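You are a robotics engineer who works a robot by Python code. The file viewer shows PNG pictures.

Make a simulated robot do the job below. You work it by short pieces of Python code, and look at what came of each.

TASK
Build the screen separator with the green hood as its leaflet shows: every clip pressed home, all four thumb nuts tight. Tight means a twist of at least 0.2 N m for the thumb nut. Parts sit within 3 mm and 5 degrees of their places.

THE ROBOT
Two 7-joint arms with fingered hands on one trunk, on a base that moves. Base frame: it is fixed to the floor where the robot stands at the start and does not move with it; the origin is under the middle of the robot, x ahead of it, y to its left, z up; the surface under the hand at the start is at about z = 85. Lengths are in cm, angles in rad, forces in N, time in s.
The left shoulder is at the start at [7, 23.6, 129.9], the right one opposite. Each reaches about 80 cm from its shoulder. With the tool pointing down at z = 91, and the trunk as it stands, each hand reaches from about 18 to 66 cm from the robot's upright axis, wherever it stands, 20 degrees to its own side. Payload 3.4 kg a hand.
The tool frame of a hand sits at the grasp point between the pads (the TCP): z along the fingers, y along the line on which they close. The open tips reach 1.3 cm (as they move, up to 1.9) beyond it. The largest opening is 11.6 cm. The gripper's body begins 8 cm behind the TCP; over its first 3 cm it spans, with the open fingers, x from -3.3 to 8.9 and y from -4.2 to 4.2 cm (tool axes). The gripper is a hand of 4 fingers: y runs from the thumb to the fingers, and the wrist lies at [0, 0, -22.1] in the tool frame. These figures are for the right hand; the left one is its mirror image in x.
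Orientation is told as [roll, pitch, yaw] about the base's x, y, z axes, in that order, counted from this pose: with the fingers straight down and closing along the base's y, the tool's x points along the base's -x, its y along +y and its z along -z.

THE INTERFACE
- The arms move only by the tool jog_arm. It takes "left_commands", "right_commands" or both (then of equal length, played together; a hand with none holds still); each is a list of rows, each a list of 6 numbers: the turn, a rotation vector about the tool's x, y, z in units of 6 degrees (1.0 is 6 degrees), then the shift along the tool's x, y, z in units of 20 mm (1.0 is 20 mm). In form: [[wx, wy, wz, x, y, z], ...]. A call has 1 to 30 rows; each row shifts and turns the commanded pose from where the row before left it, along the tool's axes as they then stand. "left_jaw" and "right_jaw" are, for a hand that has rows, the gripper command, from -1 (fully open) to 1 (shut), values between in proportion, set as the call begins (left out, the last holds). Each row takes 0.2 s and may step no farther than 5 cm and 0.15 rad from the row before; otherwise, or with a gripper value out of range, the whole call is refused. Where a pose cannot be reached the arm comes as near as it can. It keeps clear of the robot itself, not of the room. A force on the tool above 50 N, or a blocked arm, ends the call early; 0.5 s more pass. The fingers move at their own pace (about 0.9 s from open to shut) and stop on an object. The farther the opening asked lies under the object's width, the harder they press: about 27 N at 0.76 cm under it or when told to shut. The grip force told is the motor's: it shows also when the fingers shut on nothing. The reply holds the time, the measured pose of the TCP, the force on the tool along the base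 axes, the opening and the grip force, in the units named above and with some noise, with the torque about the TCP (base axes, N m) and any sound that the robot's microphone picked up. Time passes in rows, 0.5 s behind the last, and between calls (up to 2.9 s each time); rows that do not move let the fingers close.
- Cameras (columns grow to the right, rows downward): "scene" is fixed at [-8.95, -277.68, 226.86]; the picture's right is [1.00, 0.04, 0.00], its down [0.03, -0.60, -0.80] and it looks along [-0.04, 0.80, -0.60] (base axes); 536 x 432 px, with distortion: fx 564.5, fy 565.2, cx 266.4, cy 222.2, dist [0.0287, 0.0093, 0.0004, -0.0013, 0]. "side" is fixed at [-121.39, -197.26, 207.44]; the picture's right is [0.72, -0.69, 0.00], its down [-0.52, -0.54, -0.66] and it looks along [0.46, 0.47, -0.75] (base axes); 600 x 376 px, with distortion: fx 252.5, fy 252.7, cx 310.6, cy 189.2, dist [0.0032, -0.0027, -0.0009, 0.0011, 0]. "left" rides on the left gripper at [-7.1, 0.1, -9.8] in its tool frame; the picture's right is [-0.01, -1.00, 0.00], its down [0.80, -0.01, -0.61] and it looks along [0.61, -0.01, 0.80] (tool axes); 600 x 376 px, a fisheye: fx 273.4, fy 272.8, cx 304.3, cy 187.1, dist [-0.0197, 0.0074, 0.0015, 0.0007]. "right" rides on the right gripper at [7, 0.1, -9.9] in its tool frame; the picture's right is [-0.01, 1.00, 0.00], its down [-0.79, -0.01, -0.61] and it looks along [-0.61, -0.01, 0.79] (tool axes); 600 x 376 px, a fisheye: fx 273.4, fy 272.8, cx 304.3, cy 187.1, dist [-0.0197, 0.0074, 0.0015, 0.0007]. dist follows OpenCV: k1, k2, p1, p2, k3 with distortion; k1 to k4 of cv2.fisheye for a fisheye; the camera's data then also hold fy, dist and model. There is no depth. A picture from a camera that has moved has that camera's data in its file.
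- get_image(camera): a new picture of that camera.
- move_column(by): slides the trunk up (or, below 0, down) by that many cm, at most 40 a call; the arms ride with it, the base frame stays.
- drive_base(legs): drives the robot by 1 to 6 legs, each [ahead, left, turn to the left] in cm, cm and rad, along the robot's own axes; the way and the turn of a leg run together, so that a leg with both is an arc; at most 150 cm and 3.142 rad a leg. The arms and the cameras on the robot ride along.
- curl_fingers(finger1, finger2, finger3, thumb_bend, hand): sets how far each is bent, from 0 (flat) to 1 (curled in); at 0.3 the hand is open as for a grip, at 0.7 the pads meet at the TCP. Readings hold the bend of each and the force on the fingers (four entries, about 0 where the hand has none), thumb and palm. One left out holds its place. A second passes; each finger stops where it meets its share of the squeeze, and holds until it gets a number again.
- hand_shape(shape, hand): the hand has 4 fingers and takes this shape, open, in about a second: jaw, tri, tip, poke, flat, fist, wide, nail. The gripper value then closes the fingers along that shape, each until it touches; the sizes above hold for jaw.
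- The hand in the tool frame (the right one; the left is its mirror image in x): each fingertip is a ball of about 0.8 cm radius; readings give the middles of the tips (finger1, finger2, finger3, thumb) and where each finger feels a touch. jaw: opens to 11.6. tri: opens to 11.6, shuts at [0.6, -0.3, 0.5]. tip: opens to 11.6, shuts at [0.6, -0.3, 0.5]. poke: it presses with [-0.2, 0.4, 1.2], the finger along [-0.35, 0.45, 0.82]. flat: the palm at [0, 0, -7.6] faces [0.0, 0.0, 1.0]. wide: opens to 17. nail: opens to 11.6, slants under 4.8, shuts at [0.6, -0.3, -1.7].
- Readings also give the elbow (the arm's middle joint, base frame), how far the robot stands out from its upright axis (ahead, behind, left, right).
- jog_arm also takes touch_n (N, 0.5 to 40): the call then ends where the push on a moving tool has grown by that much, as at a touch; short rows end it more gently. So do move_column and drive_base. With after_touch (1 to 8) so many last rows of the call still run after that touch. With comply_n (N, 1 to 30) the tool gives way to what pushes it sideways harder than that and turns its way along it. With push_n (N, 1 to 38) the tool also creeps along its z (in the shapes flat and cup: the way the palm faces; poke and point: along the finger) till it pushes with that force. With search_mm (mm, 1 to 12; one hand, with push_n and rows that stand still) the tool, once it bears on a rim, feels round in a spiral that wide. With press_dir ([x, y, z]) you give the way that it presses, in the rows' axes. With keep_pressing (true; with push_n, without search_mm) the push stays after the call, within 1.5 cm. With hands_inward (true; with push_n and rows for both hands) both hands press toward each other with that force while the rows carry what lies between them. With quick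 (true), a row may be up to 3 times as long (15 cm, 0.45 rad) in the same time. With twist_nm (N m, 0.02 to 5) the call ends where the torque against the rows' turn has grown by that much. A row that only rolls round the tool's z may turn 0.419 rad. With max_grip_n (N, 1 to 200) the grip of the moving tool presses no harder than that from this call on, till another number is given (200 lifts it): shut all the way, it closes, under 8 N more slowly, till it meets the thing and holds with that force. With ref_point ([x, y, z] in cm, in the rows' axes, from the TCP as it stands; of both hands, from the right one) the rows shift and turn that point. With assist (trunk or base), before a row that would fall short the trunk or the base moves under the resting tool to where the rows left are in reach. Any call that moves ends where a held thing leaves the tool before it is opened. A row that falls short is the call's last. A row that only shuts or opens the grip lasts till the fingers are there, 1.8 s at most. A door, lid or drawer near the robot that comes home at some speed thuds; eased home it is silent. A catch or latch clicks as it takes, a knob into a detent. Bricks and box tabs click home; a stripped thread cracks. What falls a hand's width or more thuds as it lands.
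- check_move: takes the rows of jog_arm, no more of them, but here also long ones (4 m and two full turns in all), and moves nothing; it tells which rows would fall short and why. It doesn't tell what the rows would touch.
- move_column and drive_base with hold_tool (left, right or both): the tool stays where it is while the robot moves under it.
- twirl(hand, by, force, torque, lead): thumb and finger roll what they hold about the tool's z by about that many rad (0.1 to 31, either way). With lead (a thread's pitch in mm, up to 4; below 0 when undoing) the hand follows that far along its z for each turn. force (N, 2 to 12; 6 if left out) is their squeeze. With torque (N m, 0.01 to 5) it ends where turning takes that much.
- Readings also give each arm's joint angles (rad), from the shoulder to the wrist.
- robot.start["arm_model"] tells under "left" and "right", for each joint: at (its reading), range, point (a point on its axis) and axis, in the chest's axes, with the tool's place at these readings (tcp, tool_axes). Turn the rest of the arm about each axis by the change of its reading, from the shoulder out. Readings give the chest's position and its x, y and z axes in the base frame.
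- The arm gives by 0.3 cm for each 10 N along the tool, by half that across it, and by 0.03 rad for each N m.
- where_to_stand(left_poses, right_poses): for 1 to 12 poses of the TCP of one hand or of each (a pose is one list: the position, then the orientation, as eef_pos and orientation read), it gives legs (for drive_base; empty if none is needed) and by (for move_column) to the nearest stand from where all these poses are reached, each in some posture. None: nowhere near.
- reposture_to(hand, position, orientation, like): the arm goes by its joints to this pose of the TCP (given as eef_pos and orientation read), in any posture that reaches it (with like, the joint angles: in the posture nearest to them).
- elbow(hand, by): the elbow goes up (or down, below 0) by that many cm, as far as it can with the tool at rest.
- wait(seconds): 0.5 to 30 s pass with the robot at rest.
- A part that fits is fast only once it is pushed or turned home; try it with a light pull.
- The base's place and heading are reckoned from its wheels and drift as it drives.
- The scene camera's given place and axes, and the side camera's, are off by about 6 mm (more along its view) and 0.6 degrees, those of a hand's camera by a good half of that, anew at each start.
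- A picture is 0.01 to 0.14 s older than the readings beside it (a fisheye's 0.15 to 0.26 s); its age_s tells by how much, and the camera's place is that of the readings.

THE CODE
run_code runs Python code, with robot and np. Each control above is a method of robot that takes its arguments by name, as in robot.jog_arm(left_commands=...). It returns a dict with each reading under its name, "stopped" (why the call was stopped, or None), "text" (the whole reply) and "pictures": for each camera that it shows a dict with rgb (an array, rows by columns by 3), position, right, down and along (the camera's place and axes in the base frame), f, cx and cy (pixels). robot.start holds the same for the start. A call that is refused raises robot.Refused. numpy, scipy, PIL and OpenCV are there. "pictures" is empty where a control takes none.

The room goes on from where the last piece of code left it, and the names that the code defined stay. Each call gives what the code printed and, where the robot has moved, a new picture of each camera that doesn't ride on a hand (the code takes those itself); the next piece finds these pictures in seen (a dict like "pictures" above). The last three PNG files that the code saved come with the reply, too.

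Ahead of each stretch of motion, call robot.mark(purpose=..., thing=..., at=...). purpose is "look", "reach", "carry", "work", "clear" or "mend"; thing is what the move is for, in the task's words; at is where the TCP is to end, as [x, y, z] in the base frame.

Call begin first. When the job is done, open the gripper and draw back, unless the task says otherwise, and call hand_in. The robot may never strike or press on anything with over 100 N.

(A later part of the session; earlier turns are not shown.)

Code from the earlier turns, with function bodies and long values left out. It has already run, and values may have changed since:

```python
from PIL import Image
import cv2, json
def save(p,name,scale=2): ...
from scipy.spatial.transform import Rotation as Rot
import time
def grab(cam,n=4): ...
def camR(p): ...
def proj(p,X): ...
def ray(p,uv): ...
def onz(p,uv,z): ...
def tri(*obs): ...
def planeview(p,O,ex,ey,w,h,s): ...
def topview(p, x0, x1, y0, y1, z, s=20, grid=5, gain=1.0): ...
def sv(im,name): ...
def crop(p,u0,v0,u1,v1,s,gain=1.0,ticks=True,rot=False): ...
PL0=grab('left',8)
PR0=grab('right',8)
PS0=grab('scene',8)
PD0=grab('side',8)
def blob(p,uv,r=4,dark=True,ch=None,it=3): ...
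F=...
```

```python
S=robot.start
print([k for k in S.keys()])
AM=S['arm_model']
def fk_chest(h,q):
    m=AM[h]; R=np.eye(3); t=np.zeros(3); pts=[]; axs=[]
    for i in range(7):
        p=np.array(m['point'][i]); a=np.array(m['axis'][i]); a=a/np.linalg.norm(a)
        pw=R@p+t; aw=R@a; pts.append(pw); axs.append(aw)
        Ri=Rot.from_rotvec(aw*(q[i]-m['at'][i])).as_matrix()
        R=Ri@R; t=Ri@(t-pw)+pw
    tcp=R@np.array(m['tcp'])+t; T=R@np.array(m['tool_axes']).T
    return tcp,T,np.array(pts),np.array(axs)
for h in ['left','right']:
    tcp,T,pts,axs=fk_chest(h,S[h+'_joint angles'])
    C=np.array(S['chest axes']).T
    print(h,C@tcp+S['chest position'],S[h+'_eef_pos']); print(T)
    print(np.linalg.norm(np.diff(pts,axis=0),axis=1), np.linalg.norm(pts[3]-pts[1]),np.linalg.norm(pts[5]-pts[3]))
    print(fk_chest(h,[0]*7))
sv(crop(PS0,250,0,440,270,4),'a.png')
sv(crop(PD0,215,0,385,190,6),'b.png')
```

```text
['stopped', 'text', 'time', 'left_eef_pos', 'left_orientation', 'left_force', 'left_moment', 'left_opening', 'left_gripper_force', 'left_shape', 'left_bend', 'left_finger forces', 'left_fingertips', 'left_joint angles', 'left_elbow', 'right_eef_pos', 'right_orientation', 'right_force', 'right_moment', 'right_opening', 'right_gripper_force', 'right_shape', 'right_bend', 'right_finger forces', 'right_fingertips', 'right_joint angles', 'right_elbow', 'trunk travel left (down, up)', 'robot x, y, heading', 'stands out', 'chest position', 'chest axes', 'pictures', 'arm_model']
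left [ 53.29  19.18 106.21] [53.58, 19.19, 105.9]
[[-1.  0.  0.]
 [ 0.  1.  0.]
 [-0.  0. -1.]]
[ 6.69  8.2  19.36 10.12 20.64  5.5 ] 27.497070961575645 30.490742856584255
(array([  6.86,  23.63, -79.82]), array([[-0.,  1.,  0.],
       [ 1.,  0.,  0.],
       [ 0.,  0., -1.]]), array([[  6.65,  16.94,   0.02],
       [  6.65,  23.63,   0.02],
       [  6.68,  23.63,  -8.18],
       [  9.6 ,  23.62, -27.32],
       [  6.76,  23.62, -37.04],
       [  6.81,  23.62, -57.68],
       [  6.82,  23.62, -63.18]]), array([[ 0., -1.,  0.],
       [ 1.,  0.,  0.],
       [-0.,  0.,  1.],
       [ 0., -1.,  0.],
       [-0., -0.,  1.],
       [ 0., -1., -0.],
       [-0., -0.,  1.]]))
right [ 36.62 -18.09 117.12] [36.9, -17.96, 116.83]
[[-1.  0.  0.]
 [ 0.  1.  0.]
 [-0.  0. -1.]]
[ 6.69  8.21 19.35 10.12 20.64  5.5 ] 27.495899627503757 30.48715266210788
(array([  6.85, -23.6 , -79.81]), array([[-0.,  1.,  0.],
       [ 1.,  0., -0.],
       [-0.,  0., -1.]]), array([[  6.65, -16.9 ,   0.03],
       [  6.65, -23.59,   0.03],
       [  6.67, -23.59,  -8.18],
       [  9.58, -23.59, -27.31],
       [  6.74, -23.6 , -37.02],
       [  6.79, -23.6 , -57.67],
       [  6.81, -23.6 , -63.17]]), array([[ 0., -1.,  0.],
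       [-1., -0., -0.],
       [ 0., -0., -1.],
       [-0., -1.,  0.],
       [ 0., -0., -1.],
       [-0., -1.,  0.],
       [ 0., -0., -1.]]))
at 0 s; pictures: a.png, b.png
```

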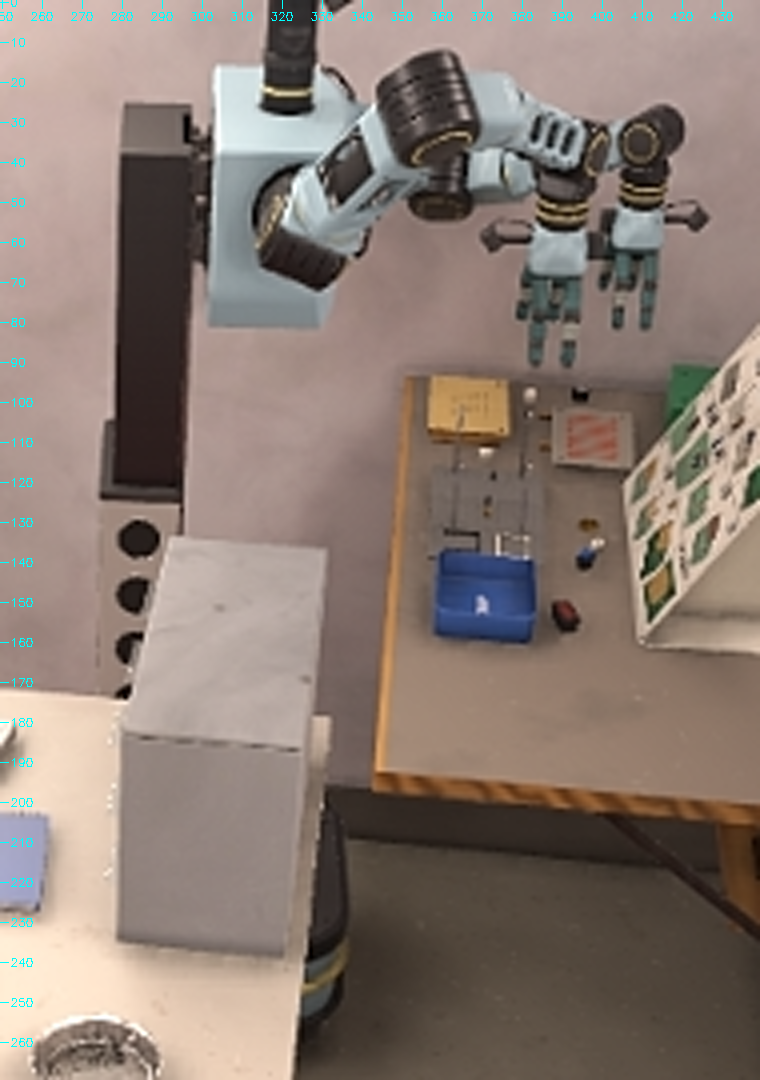

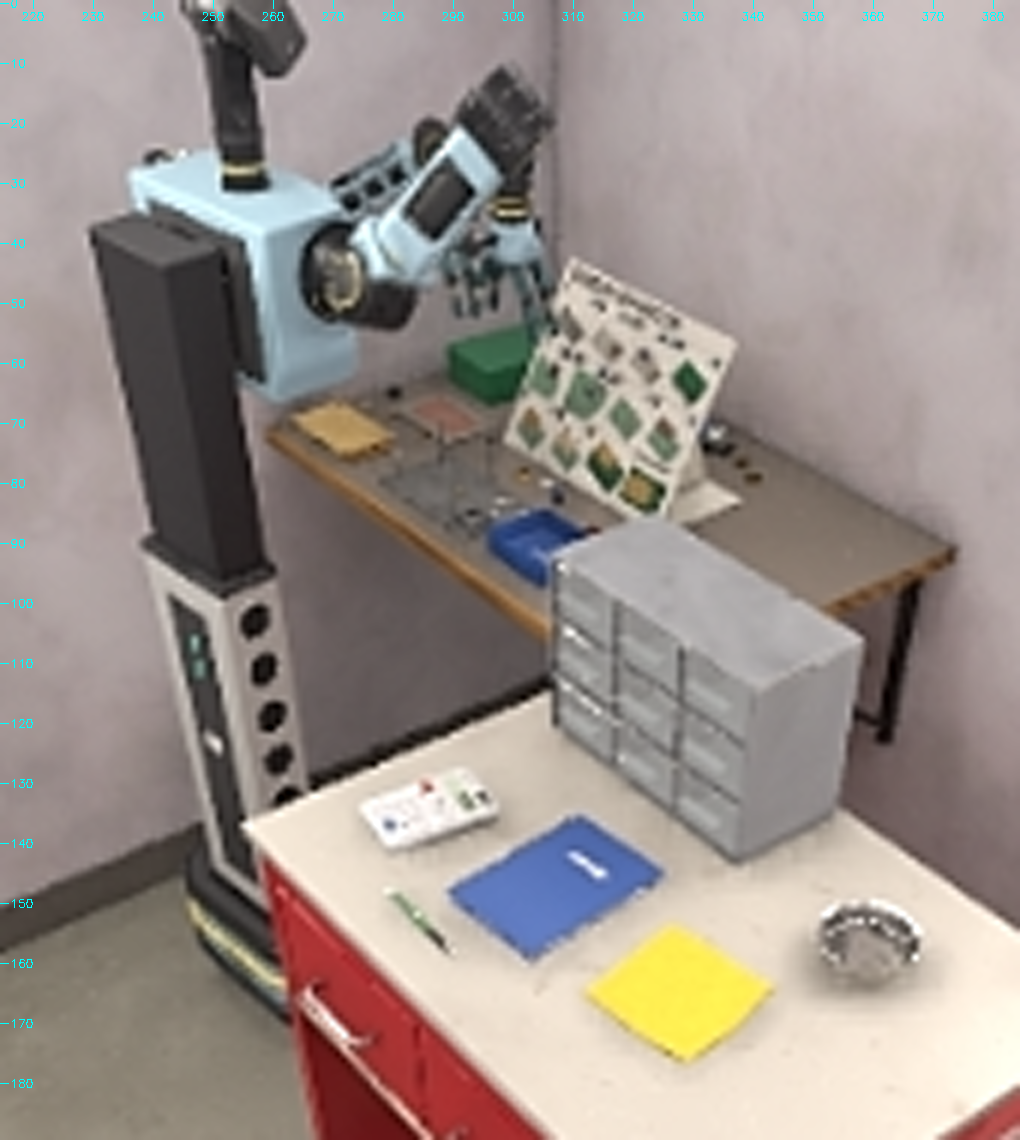

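```python
for n,a,b in [('cab top far-left',(292,133.5),(307,92.5)),('cab top far-right',(331,137),(324.5,85.5)),('cab top near-left',(280,182),(340,114.5)),('cab top near right',(326,187),(358,106)),
  ('counter far-left',(199,168),(255,137)),('chest bottom back',(301.5,80.5),(260,66.5)),('chest bottom front',(331,81.5),(274,62)),('table corner near-left',(343,193),None),('table FL',(351,94),(259,71.5)),('table BR',(497,206),(374,91))]:
    if b: print(n,tri((PS0,a),(PD0,b)))
print(onz(PS0,(337,205),25),onz(PS0,(335,235),12))
for uv in [(253,270),(251,240),(254,300)]: print('floor wall',onz(PL0,uv,0),onz(PL0,uv,8))
print('table left edge',[onz(PL0,uv,85) for uv in [(156,10),(156,50),(160,105)]],[onz(PR0,uv,85) for uv in [(575,62),(553,118),(520,190)]])
print('table front edge',[onz(PL0,uv,85) for uv in [(200,229),(300,238),(400,242),(520,243),(575,241)]])
th0=np.radians(-6.3)
def down(yaw): return [0,0,yaw]
for y in [0,np.pi/2,-np.pi/2,np.pi]:
    print(y,'R trafo',robot.where_to_stand(right_poses=[[78,-10,88,0,0,y]])['text'])
    print(y,'L board',robot.where_to_stand(left_poses=[[83,2,87,0,0,y]])['text'])
```

```text
cab top far-left (array([ -7.67, -75.23, 119.35]), [0.6585336475727843, 0.6585336475728052])
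cab top far-right (array([  7.86, -77.21, 119.44]), [0.43902861968793044, 0.4390286196879326])
cab top near-left (array([ -11.54, -109.58,  118.84]), [0.16683258216568686, 0.16683258216570399])
cab top near right (array([   4.69, -110.93,  118.33]), [0.049618827920941896, 0.04961882792093688])
counter far-left (array([-48.3 , -63.87,  95.86]), [0.16150155155594204, 0.16150155155591178])
chest bottom back (array([ -3.29, -13.95, 116.48]), [0.24967987436709724, 0.24967987436708927])
chest bottom front (array([ 11.09, -14.3 , 116.23]), [0.3857639507933593, 0.3857639507933677])
table FL (array([27.26, 36.88, 87.03]), [0.6169158740619212, 0.6169158740619369])
table BR (array([ 81.62, -73.72,  86.43]), [0.05855474101761562, 0.05855474101763433])
[22.4  12.14 25.  ] [21.37 -1.58 12.  ]
floor wall [-105.67   55.65    0.  ] [-94.17  53.13   8.  ]
floor wall [-71.5   52.51   0.  ] [-62.36  50.2    8.  ]
floor wall [-153.12   61.36    0.  ] [-138.33   58.45    8.  ]
table left edge [array([62.61, 36.16, 85.  ]), array([57.63, 36.81, 85.  ]), array([50.35, 37.66, 85.  ])] [array([28.81, 40.09, 85.  ]), array([43.01, 37.81, 85.  ]), array([63.46, 36.5 , 85.  ])]
table front edge [array([27.91, 36.83, 85.  ]), array([26.4, 19.6, 85. ]), array([24.86,  1.7 , 85.  ]), array([ 20.92, -32.04,  85.  ]), array([ 17.3 , -62.81,  85.  ])]
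0 R trafo legs: [[22.5, 0.0, 0.0], [0.0, 0.0, 0.262]]
by: -10.0
0 L board legs: [[22.5, 0.0, 0.0], [0.0, 0.0, -0.524]]
by: -10.0
1.5707963267948966 R trafo legs: [[22.5, 0.0, 0.0], [0.0, 0.0, 0.262]]
by: -10.0
1.5707963267948966 L board legs: [[22.5, 0.0, 0.0], [0.0, 0.0, -0.524]]
by: -10.0
-1.5707963267948966 R trafo legs: [[22.5, 0.0, 0.0], [0.0, 0.0, 0.262]]
by: -10.0
-1.5707963267948966 L board legs: [[22.5, 0.0, 0.0], [0.0, 0.0, -0.524]]
by: -10.0
3.141592653589793 R trafo legs: [[22.5, 0.0, 0.0], [0.0, 0.0, 0.262]]
by: -10.0
3.141592653589793 L board legs: [[22.5, 0.0, 0.0], [0.0, 0.0, -0.524]]
by: -10.0
at 0 s; pictures: scene, side
```

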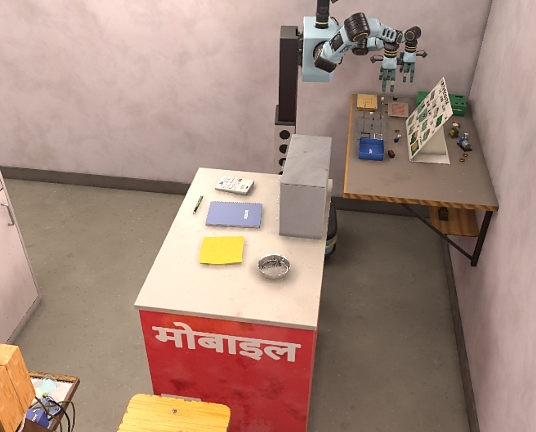

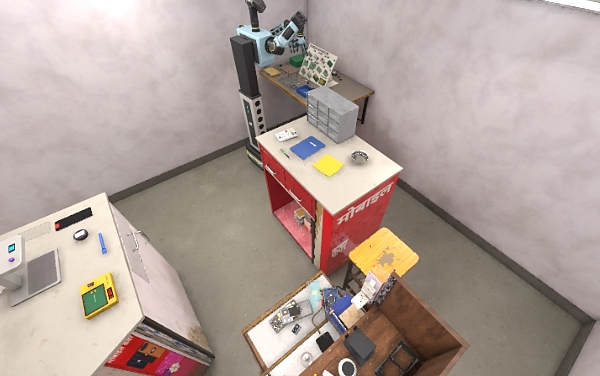

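```python
from scipy.optimize import least_squares
TH=np.radians(-6.3)
def Rz(a): return Rot.from_rotvec([0,0,a]).as_matrix()
def T2B(p): p=np.asarray(p,float); return p@Rz(TH).T
def B2T(p): p=np.asarray(p,float); return p@Rz(TH)
R0=np.diag([-1.,1,-1])
def ori2R(o): return Rot.from_euler('xyz',o).as_matrix()@R0
def R2ori(R): return Rot.from_matrix(R@R0.T).as_euler('xyz')
def Rdown(yaw): return Rz(yaw)@R0
_P={h:np.array(AM[h]['point']) for h in AM}; _A={h:np.array(AM[h]['axis'])/np.linalg.norm(AM[h]['axis'],axis=1)[:,None] for h in AM}
LIM={h:np.array(AM[h]['range']) for h in AM}
def _rod(a,t):
    K=np.array([[0,-a[2],a[1]],[a[2],0,-a[0]],[-a[1],a[0],0]]); return np.eye(3)+np.sin(t)*K+(1-np.cos(t))*K@K
def fk(h,q,ch):  # ch=(x,y,z,heading) of chest
    m=AM[h]; R=np.eye(3); t=np.zeros(3); pts=[]; axs=[]
    for i in range(7):
        pw=R@_P[h][i]+t; aw=R@_A[h][i]; pts.append(pw); axs.append(aw)
        Ri=_rod(aw,q[i]-m['at'][i]); R=Ri@R; t=Ri@(t-pw)+pw
    C=_rod([0,0,1],ch[3]); c=np.array(ch[:3])
    return C@(R@np.array(m['tcp'])+t)+c, C@R@np.array(m['tool_axes']).T, np.array(pts)@C.T+c, np.array(axs)@C.T
def ik(h,p,R,q0,ch,it=60,mar=0.03,nullf=None):
    q=np.array(q0,float); lo=LIM[h][:,0]+mar; hi=LIM[h][:,1]-mar
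    for i in range(it):
        t,T,pts,axs=fk(h,q,ch)
        e=np.r_[(p-t)/30,Rot.from_matrix(R@T.T).as_rotvec()]
        if np.abs(e).max()<5e-4: return q,True
        J=np.vstack([np.cross(axs,t-pts).T/30,axs.T])
        act=np.ones(7,bool)
        for k in range(3):
            Ja=J*act; dq=Ja.T@np.linalg.solve(Ja@Ja.T+1e-3*np.eye(6),e)
            bad=((q<=lo+1e-6)&(dq<0))|((q>=hi-1e-6)&(dq>0))
            if not (bad&act).any(): break
            act&=~bad
        dq*=min(1,0.4/max(np.abs(dq).max(),1e-9)); q=np.clip(q+dq,lo,hi)
    return q,False
def spheres(h,q,ch):
    t,T,pts,axs=fk(h,q,ch); out=[]
    sx=1 if h=='right' else -1
    def seg(a,b,r0,r1,n,name):
        for s in np.linspace(0,1,n): out.append((a+(b-a)*s,r0+(r1-r0)*s,name))
    seg(pts[1],pts[3],6,5,7,'upper'); out.append((pts[3],6.5,'elbow')); seg(pts[3],pts[5],5,3.6,14,'fore'); out.append((pts[5],4.2,'wrist'))
    seg(pts[5],t+T@[0,0,-10],3.8,4.5,5,'hand'); out.append((t+T@[sx*8.5,0,-11.5],3,'cam'))
    return out
LEAF=dict(u0=54.4,u1=69.5,z1=111.3,v0=-31.3,v1=11.7); WALLV=43.0; WALLU=89.6
def clear(h,q,ch):
    res={}
    sp=spheres(h,q,ch); P=B2T(np.array([s[0] for s in sp])); r=np.array([s[1] for s in sp])
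    a=np.array([LEAF['u0'],85.3]); b=np.array([LEAF['u1'],LEAF['z1']]); d=b-a
    s=np.clip(((P[:,[0,2]]-a)@d)/(d@d),0,1); d2=np.linalg.norm(P[:,[0,2]]-a-s[:,None]*d,axis=1)
    dv=np.maximum(0,np.maximum(P[:,1]-LEAF['v1'],LEAF['v0']-P[:,1]))
    for k,val in [('leaf',np.hypot(d2,dv)-r),('wallL',WALLV-P[:,1]-r),('wallB',WALLU-P[:,0]-r)]:
        i=np.argmin(val); res[k]=(round(float(val[i]),1),sp[i][2])
    return res
def chT(u,v,z,hd=0): p=T2B([u,v,z]); return (p[0],p[1],z,TH+hd)
rng=np.random.default_rng(0)
def sols(h,p,R,ch,n=40):
    out=[]
    for i in range(n):
        q,ok=ik(h,p,R,rng.uniform(LIM[h][:,0],LIM[h][:,1]),ch)
        if ok: out.append(q)
    return out
def best(h,pT,yawT,ch,n=40,top=2):
    ss=sols(h,T2B(pT),Rdown(yawT+TH),ch,n)
    ss.sort(key=lambda q:-clear(h,q,ch)['leaf'][0])
    for q in ss[:top]: print('  ',h,pT,round(np.degrees(yawT)),q,B2T(fk(h,q,ch)[2][3]),clear(h,q,ch))
    if not ss: print('  ',h,pT,round(np.degrees(yawT)),'none')
t0=time.time()
for z in [130,138]:
    ch=chT(25,0,z); print(z)
    for yaw in [0,90,180,-90]:
        best('right',[78.6,-1.4,88],np.radians(yaw),ch,top=1)
        best('left',[82.3,11,87],np.radians(yaw),ch,top=1)
print(time.time()-t0)
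for n,a,b in [('col top of lower, front',(294,124.5),(260,95)),('col lower back',(275,124),(252.5,99))]: print(n,tri((PS0,a),(PD0,b)))
sv(crop(PL0,280,220,440,320,7,gain=1.6),'a.png')
sv(crop(PS0,400,180,520,290,8),'b.png')
```

```text
130
   right [78.6, -1.4, 88] 0 [ 1.53 -0.19 -2.53  0.77 -0.81  0.93  2.3 ] [ 58.07 -16.77 126.62] {'leaf': (0.8, 'fore'), 'wallL': (39.9, 'hand'), 'wallB': (6.5, 'hand')}
   left [82.3, 11, 87] 0 [ 1.48 -0.02 -2.52  0.69 -0.8   0.94 -1.08] [ 58.65  21.46 125.31] {'leaf': (2.3, 'fore'), 'wallL': (13.4, 'upper'), 'wallB': (-4.2, 'cam')}
   right [78.6, -1.4, 88] 90 [ 1.47 -0.13 -2.35  0.77 -1.04  0.99  0.78] [ 58.2  -18.03 125.52] {'leaf': (0.5, 'fore'), 'wallL': (39.9, 'hand'), 'wallB': (6.5, 'hand')}
   left [82.3, 11, 87] 90 [ 1.47  0.   -2.46  0.7  -0.87  0.96  0.51] [ 58.63  21.84 125.04] {'leaf': (2.3, 'fore'), 'wallL': (13.4, 'upper'), 'wallB': (2.8, 'hand')}
   right [78.6, -1.4, 88] 180 [ 1.52 -0.18 -2.5   0.77  2.3  -0.94  2.3 ] [ 58.1  -16.95 126.51] {'leaf': (0.7, 'fore'), 'wallL': (39.9, 'hand'), 'wallB': (-0.5, 'cam')}
   left [82.3, 11, 87] 180 [ 1.43  0.04 -2.32  0.7   2.11 -1.   -1.02] [ 58.53  22.61 124.31] {'leaf': (2.3, 'fore'), 'wallL': (13.4, 'upper'), 'wallB': (2.8, 'hand')}
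   right [78.6, -1.4, 88] -90 [ 1.51 -0.17 -2.48  0.77 -0.87  0.95 -2.4 ] [ 58.12 -17.12 126.36] {'leaf': (0.7, 'fore'), 'wallL': (32.9, 'cam'), 'wallB': (6.5, 'hand')}
   left [82.3, 11, 87] -90 [ 1.45  0.02 -2.39  0.69  2.19 -0.98  0.53] [ 58.58  22.25 124.64] {'leaf': (2.3, 'fore'), 'wallL': (13.4, 'upper'), 'wallB': (2.8, 'hand')}
138
   right [78.6, -1.4, 88] 0 none
   left [82.3, 11, 87] 0 none
   right [78.6, -1.4, 88] 90 none
   left [82.3, 11, 87] 90 none
   right [78.6, -1.4, 88] 180 none
   left [82.3, 11, 87] 180 none
   right [78.6, -1.4, 88] -90 none
   left [82.3, 11, 87] -90 none
39.00762224197388
col top of lower, front (array([ -6.25, -11.7 ,  91.58]), [0.20573393748622656, 0.20573393748623825])
col lower back (array([-16.09, -14.32,  92.78]), [0.3767622419153996, 0.37676224191536695])
at 0 s; pictures: a.png, b.png
```

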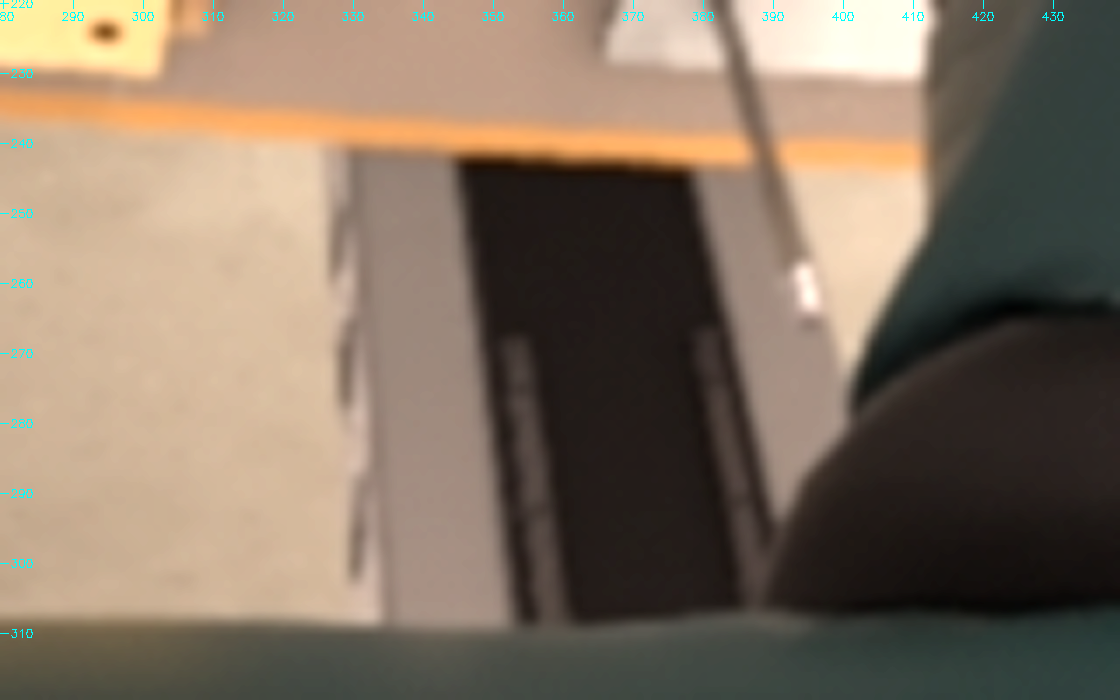

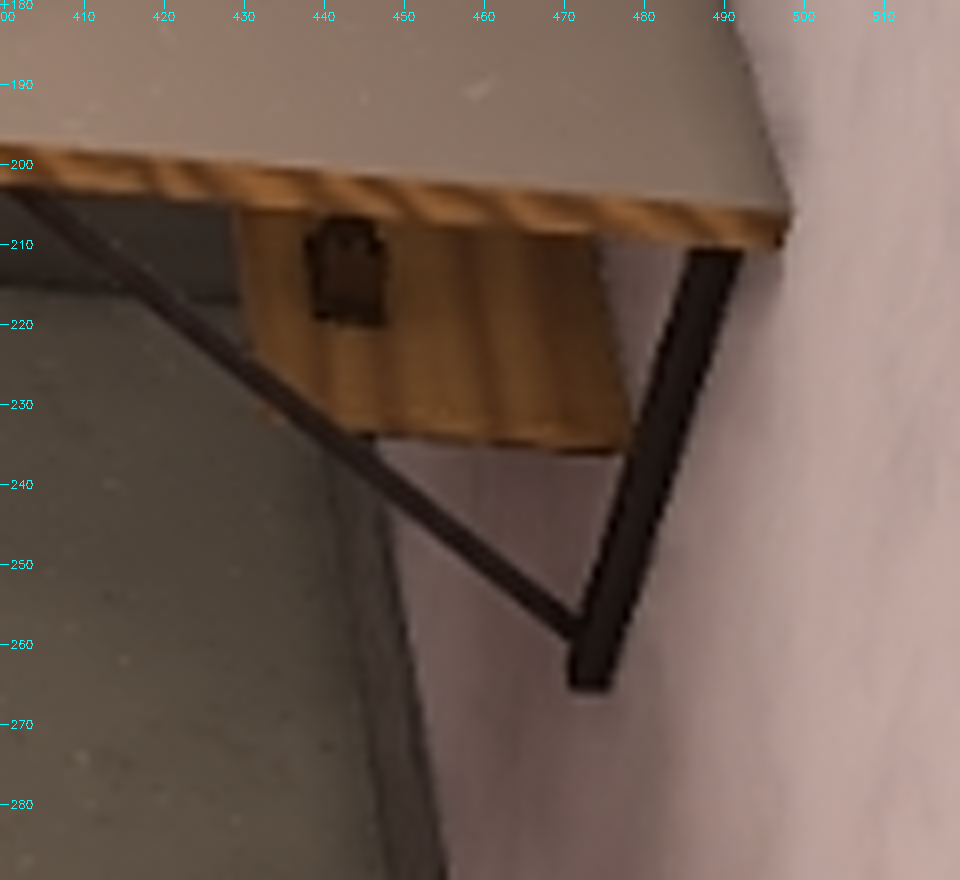

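```python
import warnings; warnings.filterwarnings('ignore')
def wrap(a): return (a+np.pi)%(2*np.pi)-np.pi
_E0=np.array([2.93,0,-27.34]); _F0=np.array([-2.79,0,-30.36]); _T0=np.array([[0,1,0],[1,0,0],[0,0,-1.]])
def Ry(a): return _rod([0,1,0],a)
def aik(h,p,R,ch,n=72,mar=0.03):
    s=1 if h=='left' else -1
    C=Rz(ch[3]); p=C.T@(np.asarray(p,float)-np.array(ch[:3])); R=C.T@R
    Sh=np.array([6.65,s*23.6,0.02]); W=p-22.14*R[:,2]; d=W-Sh; D=np.linalg.norm(d)
    a,b=np.linalg.norm(_E0),np.linalg.norm(_F0); c=(D*D-a*a-b*b)/(2*a*b)
    if abs(c)>1: return []
    off=np.arccos(_E0@_F0/a/b); q4=np.arccos(c)+off
    if q4>LIM[h][3,1]-mar: return []
    R4=Ry(-q4); w0=_E0+R4@_F0; n_=d/D; w0n=w0/np.linalg.norm(w0)
    e0=_E0-w0n*(_E0@w0n); e0/=np.linalg.norm(e0)
    up=np.array([0,0,1.])-n_*n_[2]; up/=np.linalg.norm(up); side=s*np.cross(up,n_)
    out=[]; sw=np.linspace(-np.pi,np.pi,n,endpoint=False)
    B0=np.array([w0n,e0,np.cross(w0n,e0)])
    e=np.cos(sw)[:,None]*up+np.sin(sw)[:,None]*side
    Rs=np.stack([np.tile(n_,(n,1)),e,np.cross(n_,e)],2)@B0
    ea=Rot.from_matrix(Rs).as_euler('YXZ'); Rw=np.transpose(Rs@R4,(0,2,1))@R@_T0.T
    eb=Rot.from_matrix(Rw).as_euler('ZYZ')
    for i in range(n):
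        for A in (ea[i],np.array([ea[i,0]+np.pi,np.pi-ea[i,1],ea[i,2]+np.pi])):
            for B in (eb[i],np.array([eb[i,0]+np.pi,-eb[i,1],eb[i,2]+np.pi])):
                q=wrap(np.array([-A[0],s*A[1],s*A[2],q4,s*B[0],-B[1],s*B[2]]))
                if np.all(q>LIM[h][:,0]+mar) and np.all(q<LIM[h][:,1]-mar): out.append((np.degrees(sw[i]),q))
    return out
def swivel(h,q):
    t,T,pts,_=fk(h,q,(0,0,0,0)); s=1 if h=='left' else -1
    n_=pts[5]-pts[1]; n_/=np.linalg.norm(n_); up=np.array([0,0,1.])-n_*n_[2]; up/=np.linalg.norm(up); side=s*np.cross(up,n_); e=pts[3]-pts[1]
    return np.degrees(np.arctan2(e@side,e@up))
ss=aik('right',T2B([78.6,-1.4,88]),Rdown(TH),chT(25,0,130)); print(len(ss),fk('right',ss[0][1],chT(25,0,130))[0],T2B([78.6,-1.4,88]))
print(swivel('left',S['left_joint angles']),swivel('right',S['right_joint angles']))
def rep(h,pT,ch,yaw=0,R=None,sws=(0,20,40,60,80)):
    ss=aik(h,T2B(pT),Rdown(np.radians(yaw)+TH) if R is None else R,ch,n=36)
    o={}
    for sw,q in ss:
        if round(sw) in sws and round(sw) not in o: o[round(sw)]=clear(h,q,ch)['leaf'][0]
    return o
tg={'trafo':[78.6,-1.4,88],'board':[82.3,11,86.5],'filter':[80.7,7,87.5],'pump':[82.7,-11,87.5],'spacer':[85,-.6,86],'nut1':[82.2,-22,86],'nut2':[79.8,-27.4,86]}
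for h,st in [('right',(27,0,130,0)),('right',(21,-3,132,35)),('right',(21,3,134,35)),('right',(21,3,138,35)),('left',(27,0,130,0)),('left',(21,-5,134,-35)),('left',(21,-12,134,-35))]:
    ch=chT(st[0],st[1],st[2],np.radians(st[3])); print(h,st)
    for k,p in tg.items(): print('   ',k,rep(h,p,ch,yaw=-90 if h=='right' else 90))
```

```text
55 [ 78.04 -10.04  87.99] [ 77.97 -10.02  88.  ]
135.5694075618426 45.88692034194083
right (27, 0, 130, 0)
    trafo {40: 1.8, 60: 1.2, 80: 0.1}
    board {}
    filter {}
    pump {40: 3.1, 60: 2.1, 80: 0.7}
    spacer {}
    nut1 {40: 2.2, 60: 1.0, 80: -0.8}
    nut2 {60: 0.0, 80: -1.6}
right (21, -3, 132, 35)
    trafo {60: 3.4, 80: 2.0}
    board {40: 2.6, 60: 2.1, 80: 1.1}
    filter {40: 4.3, 60: 3.6, 80: 2.3}
    pump {60: 4.7, 80: 2.5}
    spacer {40: 5.3, 60: 4.2, 80: 2.4}
    nut1 {60: 2.7, 80: 0.3}
    nut2 {60: 1.1, 80: -1.0}
right (21, 3, 134, 35)
    trafo {60: 3.4, 80: 1.9}
    board {40: 4.3, 60: 3.5, 80: 2.3}
    filter {60: 4.2, 80: 2.7}
    pump {60: 4.4, 80: 2.3}
    spacer {40: 5.8, 60: 4.6, 80: 2.7}
    nut1 {40: 3.9, 60: 2.2, 80: 0.3}
    nut2 {60: 0.7, 80: -1.0}
right (21, 3, 138, 35)
    trafo {60: 3.5, 80: 2.2}
    board {40: 3.6, 60: 3.1, 80: 2.3}
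    filter {40: 4.8, 60: 4.2, 80: 3.0}
    pump {40: 6.0, 60: 4.7, 80: 3.0}
    spacer {40: 5.5, 60: 4.6, 80: 3.2}
    nut1 {40: 4.0, 60: 2.6, 80: 1.0}
    nut2 {40: 2.3, 60: 1.0, 80: -0.4}
left (27, 0, 130, 0)
    trafo {40: 1.4, 60: 0.9, 80: -0.1}
    board {40: 3.5, 60: 3.4, 80: 3.2}
    filter {40: 2.6, 60: 2.0, 80: 1.2}
    pump {}
    spacer {}
    nut1 {}
    nut2 {}
left (21, -5, 134, -35)
    trafo {60: 3.4, 80: 1.9}
    board {60: 4.6, 80: 3.5}
    filter {60: 3.8, 80: 2.2}
    pump {40: 5.4, 60: 4.6, 80: 3.2}
    spacer {40: 5.8, 60: 4.6, 80: 2.7}
    nut1 {}
    nut2 {}
left (21, -12, 134, -35)
    trafo {60: 3.0, 80: 1.4}
    board {60: 3.4, 80: 2.0}
    filter {60: 3.1, 80: 1.2}
    pump {60: 5.0, 80: 3.3}
    spacer {40: 5.9, 60: 4.5, 80: 2.3}
    nut1 {40: 3.4, 60: 2.7, 80: 1.6}
    nut2 {40: 1.4, 60: 1.1, 80: 0.3}
at 0 s; pictures: none, as the robot has not moved
```

```python
PR0=grab('right',24)
def sharp(im,sig,amt):
    f=im.astype(np.float32); return np.clip(f+amt*(f-cv2.GaussianBlur(f,(0,0),sig)),0,255).astype(np.uint8)
def zoom(p,u0,v0,u1,v1,s,rot=False,gain=1,amt=0.8):
    im=cv2.resize(p['rgb'][v0:v1,u0:u1],None,fx=s,fy=s,interpolation=cv2.INTER_LANCZOS4)
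    im=sharp(np.clip(im*gain,0,255),s*1.0,amt)
    return im[::-1,::-1].copy() if rot else im
sv(zoom(PR0,243,250,385,318,10,True),'a.png')
sv(zoom(PR0,310,198,420,260,12,True),'b.png')
sv(zoom(PR0,195,143,325,200,11,True),'c.png')
```

```text
at 0 s; pictures: a.png, b.png, c.png
```

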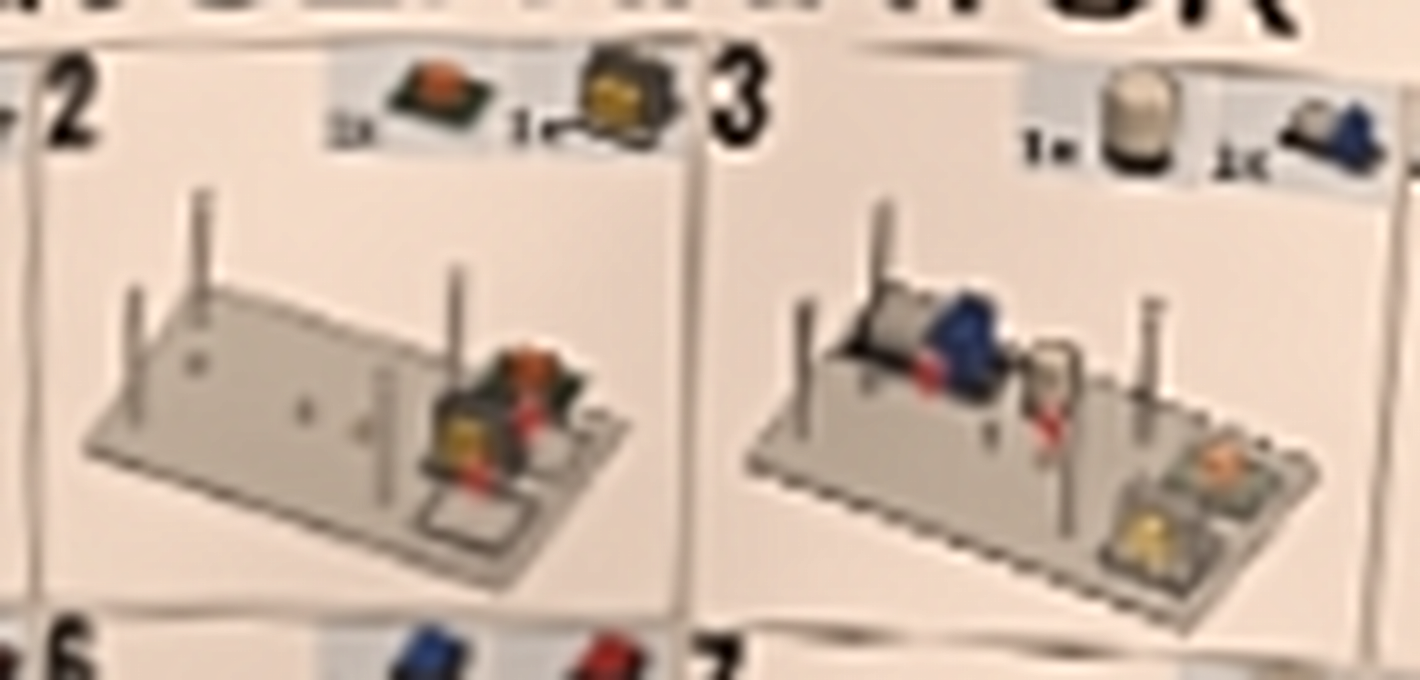

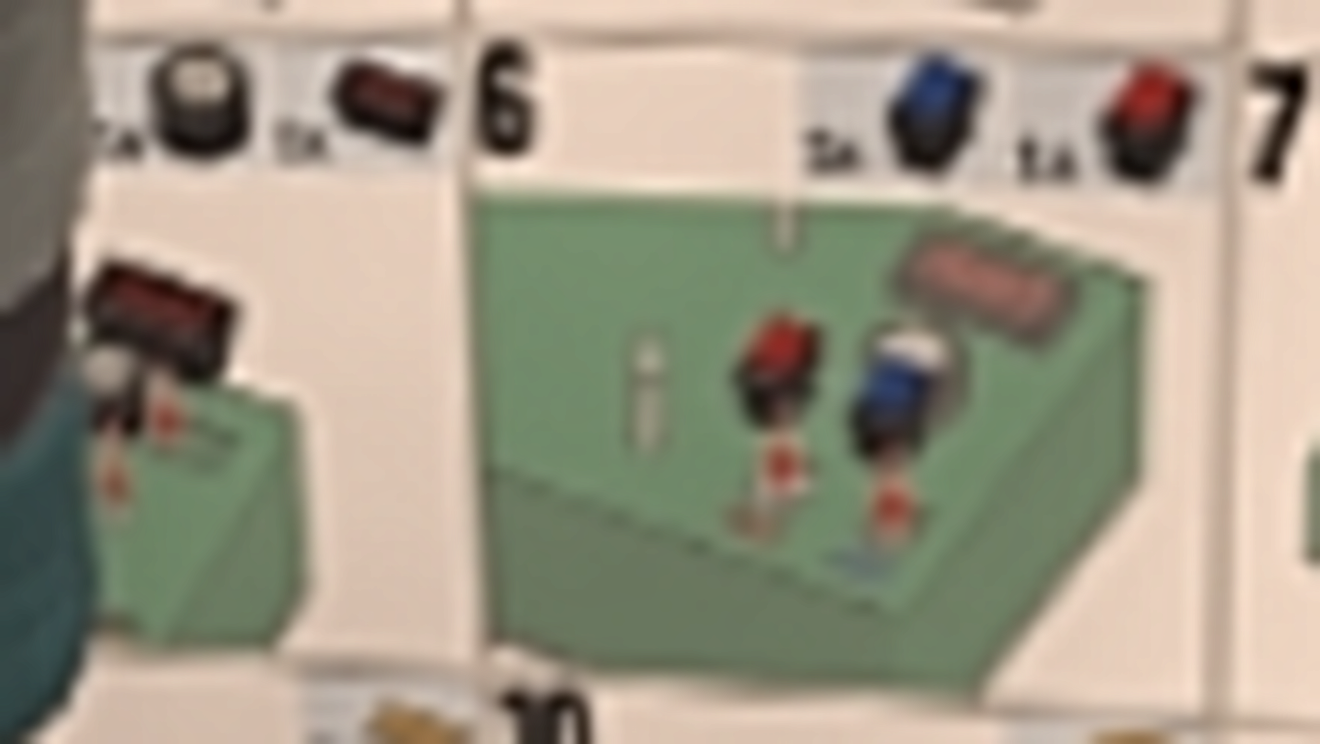

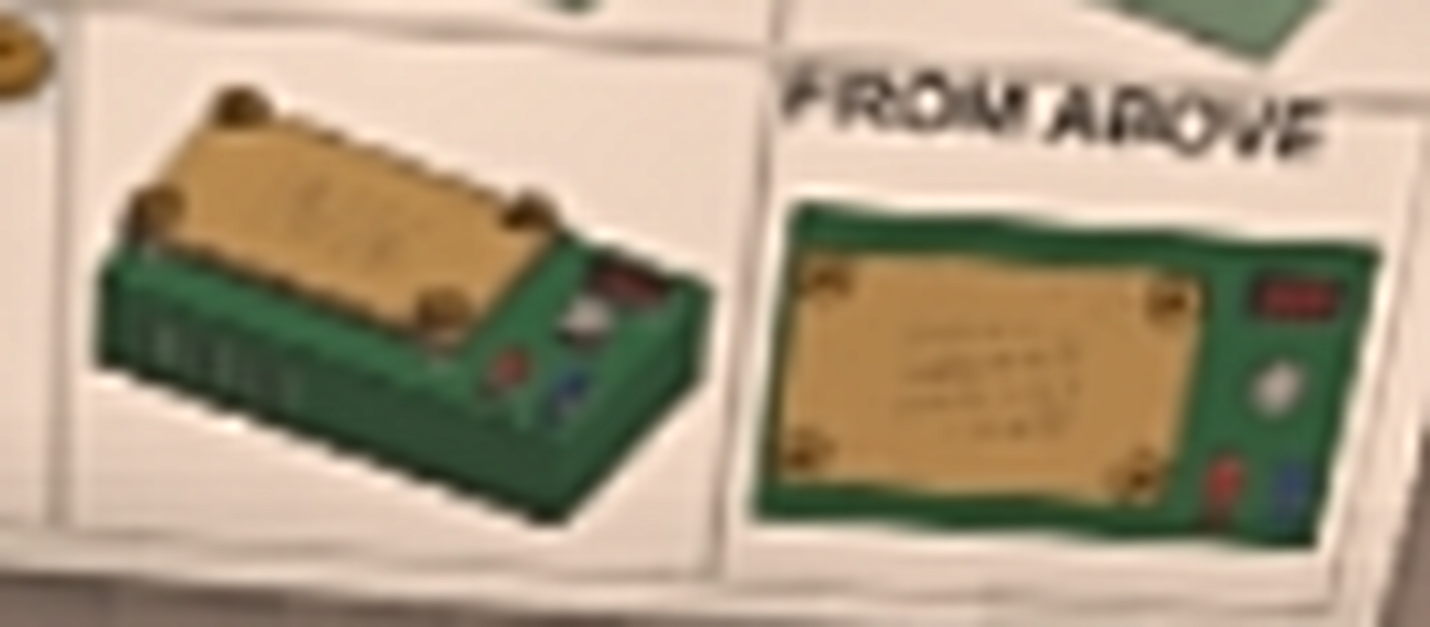

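```python
ch0=(0.35,-0.09,130.05,-0.002)
qL=np.array(S['left_joint angles'])
print(clear('left',qL,ch0))
for P in ([50,2,118],[52,0,118],[48,4,118]):
  ss=aik('left',P,Rdown(np.radians(-55)),ch0,n=36)
  for sw,q in ss:
    if q[5]<0 and q[1]<1.57 and sw<75:
        path=[qL+(q-qL)*s for s in np.linspace(0,1,11)]
        print(P,round(sw),q,[clear('left',x,ch0)['wallL'][0] for x in path],min(clear('left',x,ch0)['leaf'][0] for x in path))
        last=path
for x in last: print(fk('left',x,ch0)[0],fk('left',x,ch0)[2][3],fk('left',x,ch0)[1][:,2])
```

```text
{'leaf': (15.5, 'cam'), 'wallL': (-0.1, 'elbow'), 'wallB': (27.2, 'cam')}
[50, 2, 118] 20 [ 2.42 -0.08 -2.52  1.32  2.77 -1.19  1.29] [-0.1, 1.4, 2.9, 4.4, 5.9, 7.3, 8.7, 10.1, 11.5, 12.8, 12.8] 11.4
[50, 2, 118] 30 [ 2.35  0.01 -2.39  1.32  2.6  -1.24  1.39] [-0.1, 1.2, 2.4, 3.7, 4.9, 6.1, 7.3, 8.5, 9.6, 10.8, 11.8] 11.7
[50, 2, 118] 40 [ 2.27  0.08 -2.25  1.32  2.43 -1.3   1.47] [-0.1, 1.0, 2.0, 3.0, 4.1, 5.1, 6.1, 7.1, 8.0, 9.0, 9.9] 12.0
[50, 2, 118] 50 [ 2.18  0.15 -2.11  1.32  2.27 -1.37  1.55] [-0.1, 0.8, 1.6, 2.5, 3.4, 4.2, 5.0, 5.9, 6.7, 7.5, 8.2] 12.0
[50, 2, 118] 60 [ 2.07  0.2  -1.96  1.32  2.12 -1.45  1.61] [-0.1, 0.7, 1.4, 2.1, 2.8, 3.5, 4.2, 4.9, 5.6, 6.3, 6.9] 12.0
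[50, 2, 118] 70 [ 1.96  0.23 -1.8   1.32  1.97 -1.54  1.65] [-0.1, 0.6, 1.2, 1.8, 2.4, 3.0, 3.6, 4.2, 4.9, 5.5, 6.0] 12.0
[52, 0, 118] 20 [ 2.33 -0.15 -2.52  1.14  2.78 -1.26  1.28] [-0.1, 1.6, 3.3, 5.0, 6.6, 8.3, 9.9, 11.5, 12.8, 12.8, 12.8] 10.9
[52, 0, 118] 30 [ 2.27 -0.08 -2.38  1.14  2.61 -1.3   1.36] [-0.1, 1.4, 2.9, 4.3, 5.8, 7.3, 8.7, 10.1, 11.4, 12.7, 12.8] 11.2
[52, 0, 118] 40 [ 2.2  -0.01 -2.24  1.14  2.44 -1.35  1.44] [-0.1, 1.2, 2.5, 3.8, 5.1, 6.3, 7.6, 8.8, 10.0, 11.2, 12.4] 11.1
[52, 0, 118] 50 [ 2.12  0.05 -2.1   1.14  2.28 -1.42  1.5 ] [-0.1, 1.1, 2.2, 3.3, 4.4, 5.6, 6.7, 7.8, 8.9, 9.9, 11.0] 10.9
[52, 0, 118] 60 [ 2.03  0.09 -1.95  1.14  2.12 -1.49  1.55] [-0.1, 0.9, 1.9, 2.9, 3.9, 5.0, 6.0, 7.0, 7.9, 8.9, 9.9] 11.0
[52, 0, 118] 70 [ 1.93  0.12 -1.79  1.14  1.97 -1.57  1.59] [-0.1, 0.8, 1.7, 2.7, 3.6, 4.5, 5.4, 6.4, 7.3, 8.2, 9.1] 11.1
[48, 4, 118] 20 [ 2.5  -0.01 -2.53  1.48  2.76 -1.14  1.3 ] [-0.1, 1.2, 2.5, 3.9, 5.2, 6.4, 7.7, 8.9, 10.1, 11.3, 12.4] 12.0
[48, 4, 118] 30 [ 2.43  0.08 -2.4   1.48  2.59 -1.19  1.41] [-0.1, 1.0, 2.0, 3.1, 4.1, 5.1, 6.1, 7.1, 8.1, 9.0, 9.9] 12.2
[48, 4, 118] 40 [ 2.34  0.17 -2.27  1.48  2.42 -1.25  1.5 ] [-0.1, 0.8, 1.6, 2.4, 3.2, 4.0, 4.8, 5.5, 6.3, 7.0, 7.7] 12.4
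[48, 4, 118] 50 [ 2.23  0.24 -2.12  1.48  2.26 -1.33  1.58] [-0.1, 0.6, 1.2, 1.8, 2.4, 3.0, 3.6, 4.2, 4.7, 5.3, 5.8] 12.7
[48, 4, 118] 60 [ 2.12  0.3  -1.97  1.48  2.12 -1.42  1.65] [-0.1, 0.4, 0.9, 1.3, 1.8, 2.2, 2.7, 3.1, 3.5, 4.0, 4.4] 12.9
[48, 4, 118] 70 [ 2.    0.34 -1.81  1.48  1.98 -1.52  1.7 ] [-0.1, 0.3, 0.6, 1.0, 1.3, 1.7, 2.0, 2.4, 2.7, 3.0, 3.3] 12.9
[ 53.4   19.07 106.35] [ 29.06  33.57 117.  ] [ 0.  0. -1.]
[ 53.76  15.49 108.53] [ 30.38  33.07 119.09] [ 0.04 -0.03 -1.  ]
[ 53.6   12.3  110.46] [ 31.48  32.6  121.3 ] [ 0.06 -0.05 -1.  ]
[ 53.05   9.59 112.1 ] [ 32.34  32.15 123.61] [ 0.06 -0.06 -1.  ]
[ 52.26   7.39 113.45] [ 32.97  31.73 125.99] [ 0.06 -0.07 -1.  ]
[ 51.34   5.71 114.53] [ 33.36  31.34 128.42] [ 0.06 -0.07 -1.  ]
[ 50.4    4.54 115.4 ] [ 33.5   30.98 130.87] [ 0.05 -0.06 -1.  ]
[ 49.55   3.85 116.11] [ 33.4   30.65 133.34] [ 0.04 -0.04 -1.  ]
[ 48.85   3.58 116.76] [ 33.06  30.35 135.78] [ 0.02 -0.03 -1.  ]
[ 48.35   3.7  117.41] [ 32.48  30.09 138.2 ] [ 0.01 -0.01 -1.  ]
[ 48.07   4.13 118.15] [ 31.66  29.87 140.55] [ 0. -0. -1.]
at 0 s; pictures: none, as the robot has not moved
```

```python
ST={}; LOG=[]
def upd(r,show=None):
    for k,v in r.items():
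        if k not in('pictures','text'): ST[k]=v
    LOG.append({k:v for k,v in r.items() if k!='pictures'})
    if show: st(show,r)
    return r
def chest():
    c=ST['chest position']; return (c[0],c[1],c[2],ST['robot x, y, heading'][2])
def pose(h): return np.array(ST[h+'_eef_pos'],float),ori2R(ST[h+'_orientation'])
def st(h,r=None):
    p,R=pose(h); q=np.array(ST[h+'_joint angles']); o=np.degrees(R2ori(Rz(TH).T@R))
    print(h,'t',ST['time'],'T',B2T(p),'rpyT',o,'F',ST[h+'_force'],'M',ST[h+'_moment'],'open',ST[h+'_opening'],'gf',ST[h+'_gripper_force'],'ff',ST[h+'_finger forces'])
    print('    q',q,'sw %.0f'%swivel(h,q),'elbT',B2T(ST[h+'_elbow']),clear(h,q,chest()),'chestT',B2T(chest()[:3]),'hd %.1f'%np.degrees(chest()[3]-TH))
    if r is not None:
        if r.get('stopped'): print('    STOPPED:',r['stopped'])
        known=set(S.keys())
        ex=[l for l in r['text'].split('\n') if l.split(':')[0] not in known]
        if ex: print('    ',ex)
upd(S)
robot.mark(purpose='reach',thing='circuit board',at=[50,2,118])
r=upd(robot.reposture_to(hand='left',position=[50,2,118],orientation=[0,0,float(np.radians(-55))],like=[2.18,0.15,-2.11,1.32,2.27,-1.37,1.55]),'left')
print(r['text'])
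PL1=grab('left',6); save(PL1,'a.png')
```

```text
left t 2.9 T [ 49.53   7.44 117.93] rpyT [ -0.     0.11 -48.88] F [0.0, 0.2, 0.0] M [0.01, 0.02, -0.01] open 11.59 gf 0.0 ff [0.0, 0.0, 0.0, 0.0, 0.0, 0.0]
    q [ 2.12  0.18 -2.02  1.33  2.18 -1.42  1.59] sw 56 elbT [ 27.78  29.16 143.44] {'leaf': (20.6, 'cam'), 'wallL': (7.5, 'elbow'), 'wallB': (31.9, 'cam')} chestT [  0.35  -0.07 129.9 ] hd 6.2
time: 2.9
left_eef_pos: [50.05, 1.96, 117.93]
left_orientation: [0.0, 0.002, -0.963]
left_force: [0.0, 0.2, 0.0]
left_moment: [0.01, 0.02, -0.01]
left_opening: 11.59
left_gripper_force: 0.0
left_shape: jaw
left_bend: [0.3, 0.3, 0.3, 0.3]
left_finger forces: [0.0, 0.0, 0.0, 0.0, 0.0, 0.0]
left_fingertips: [[-1.88, 6.59, 0.53], [1.93, 6.59, 0.58], [1.94, -6.56, 0.53], [-1.87, -6.59, 0.51]]
left_joint angles: [2.124, 0.178, -2.016, 1.335, 2.182, -1.415, 1.59]
left_elbow: [30.81, 25.94, 143.44]
right_eef_pos: [36.89, -18.09, 116.87]
right_orientation: [0.001, 0.001, -0.001]
right_force: [-0.8, -0.5, -0.1]
right_moment: [0.02, 0.03, -0.02]
right_opening: 11.56
right_gripper_force: 0.0
right_shape: jaw
right_bend: [0.3, 0.3, 0.3, 0.3]
right_finger forces: [0.1, 0.0, 0.0, 0.0, 0.1, 0.0]
right_fingertips: [[1.89, 6.63, 0.59], [-1.96, 6.58, 0.55], [-1.87, -6.65, 0.55], [1.94, -6.57, 0.56]]
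right_joint angles: [-0.384, 2.471, 0.604, 2.196, -0.853, 1.147, 2.489]
right_elbow: [17.63, -39.31, 150.18]
trunk travel left (down, up): [-80.6, 13.4]
robot x, y, heading: [-0.1, -0.04, -0.002]
stands out: [57.8, 26.3, 33.2, 46.9]
chest position: [0.34, -0.11, 129.9]
chest axes: [[1.0, 0.0, -0.0027], [0.0, 1.0, 0.0007], [0.0027, -0.0007, 1.0]]
at 3 s; pictures: scene, side, a.png
```

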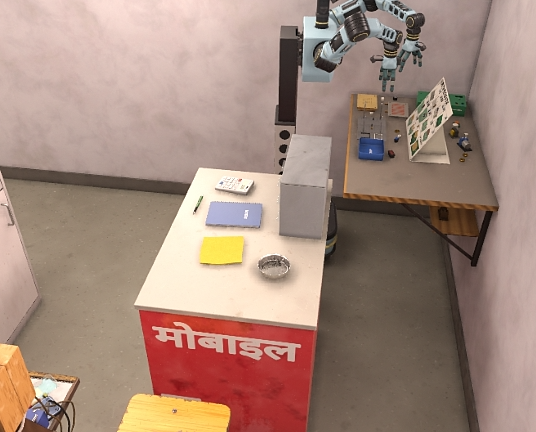

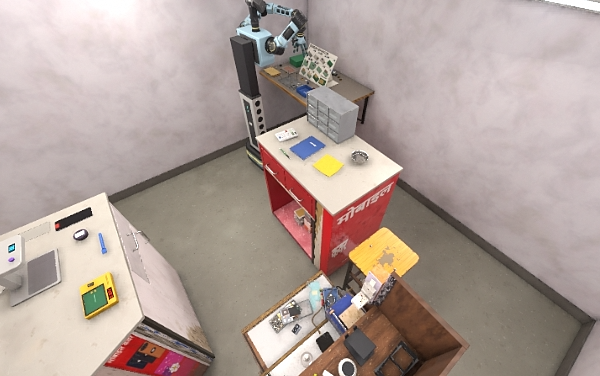

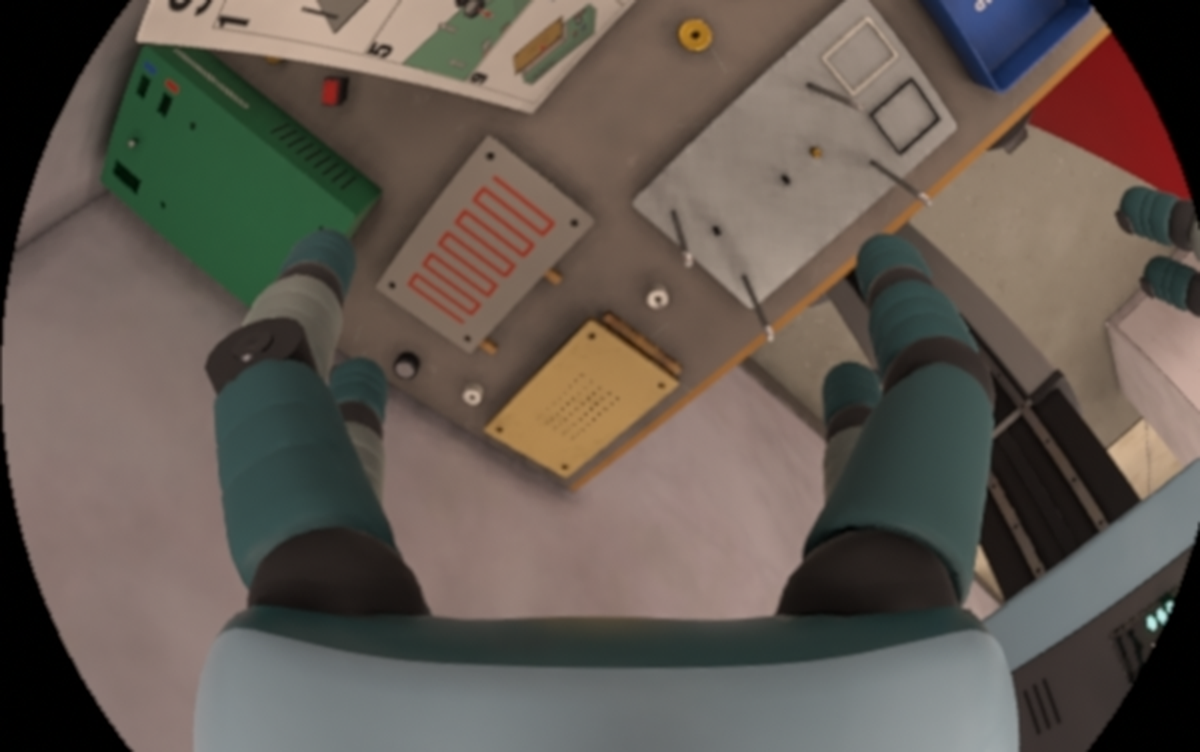

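```python
def tagpose(p,h):
    P,R=pose(h); p['tcp']=P; p['R']=R; p['hand']=h; return p
for p,h in [(PL0,'left'),(PR0,'right'),(PL1,'left')]:
    C=camR(p)
    P,R=(np.array(S[h+'_eef_pos']),ori2R(S[h+'_orientation'])) if p is not PL1 else pose(h)
    print(R.T@(p['position']-P)); print(np.round(C@R,4).tolist())
sv(crop(PL1,305,0,490,180,7,gain=1.3),'a.png')
sv(crop(PL1,40,0,330,190,5,gain=1.4),'b.png')
sv(crop(PL0,350,130,440,290,7,gain=1.3),'c.png')
```

```text
[-7.07 -0.   -9.76]
[[-0.0094, -1.0, -0.0002], [0.7941, -0.0073, -0.6077], [0.6077, -0.0059, 0.7941]]
[  6.91   0.08 -10.21]
[[-0.0071, 1.0, 0.0007], [-0.7944, -0.0052, -0.6074], [-0.6074, -0.0049, 0.7944]]
[-7.07 -0.05 -9.78]
[[-0.0074, -1.0, -0.0016], [0.7958, -0.0049, -0.6056], [0.6055, -0.0057, 0.7958]]
at 3 s; pictures: a.png, b.png, c.png
```

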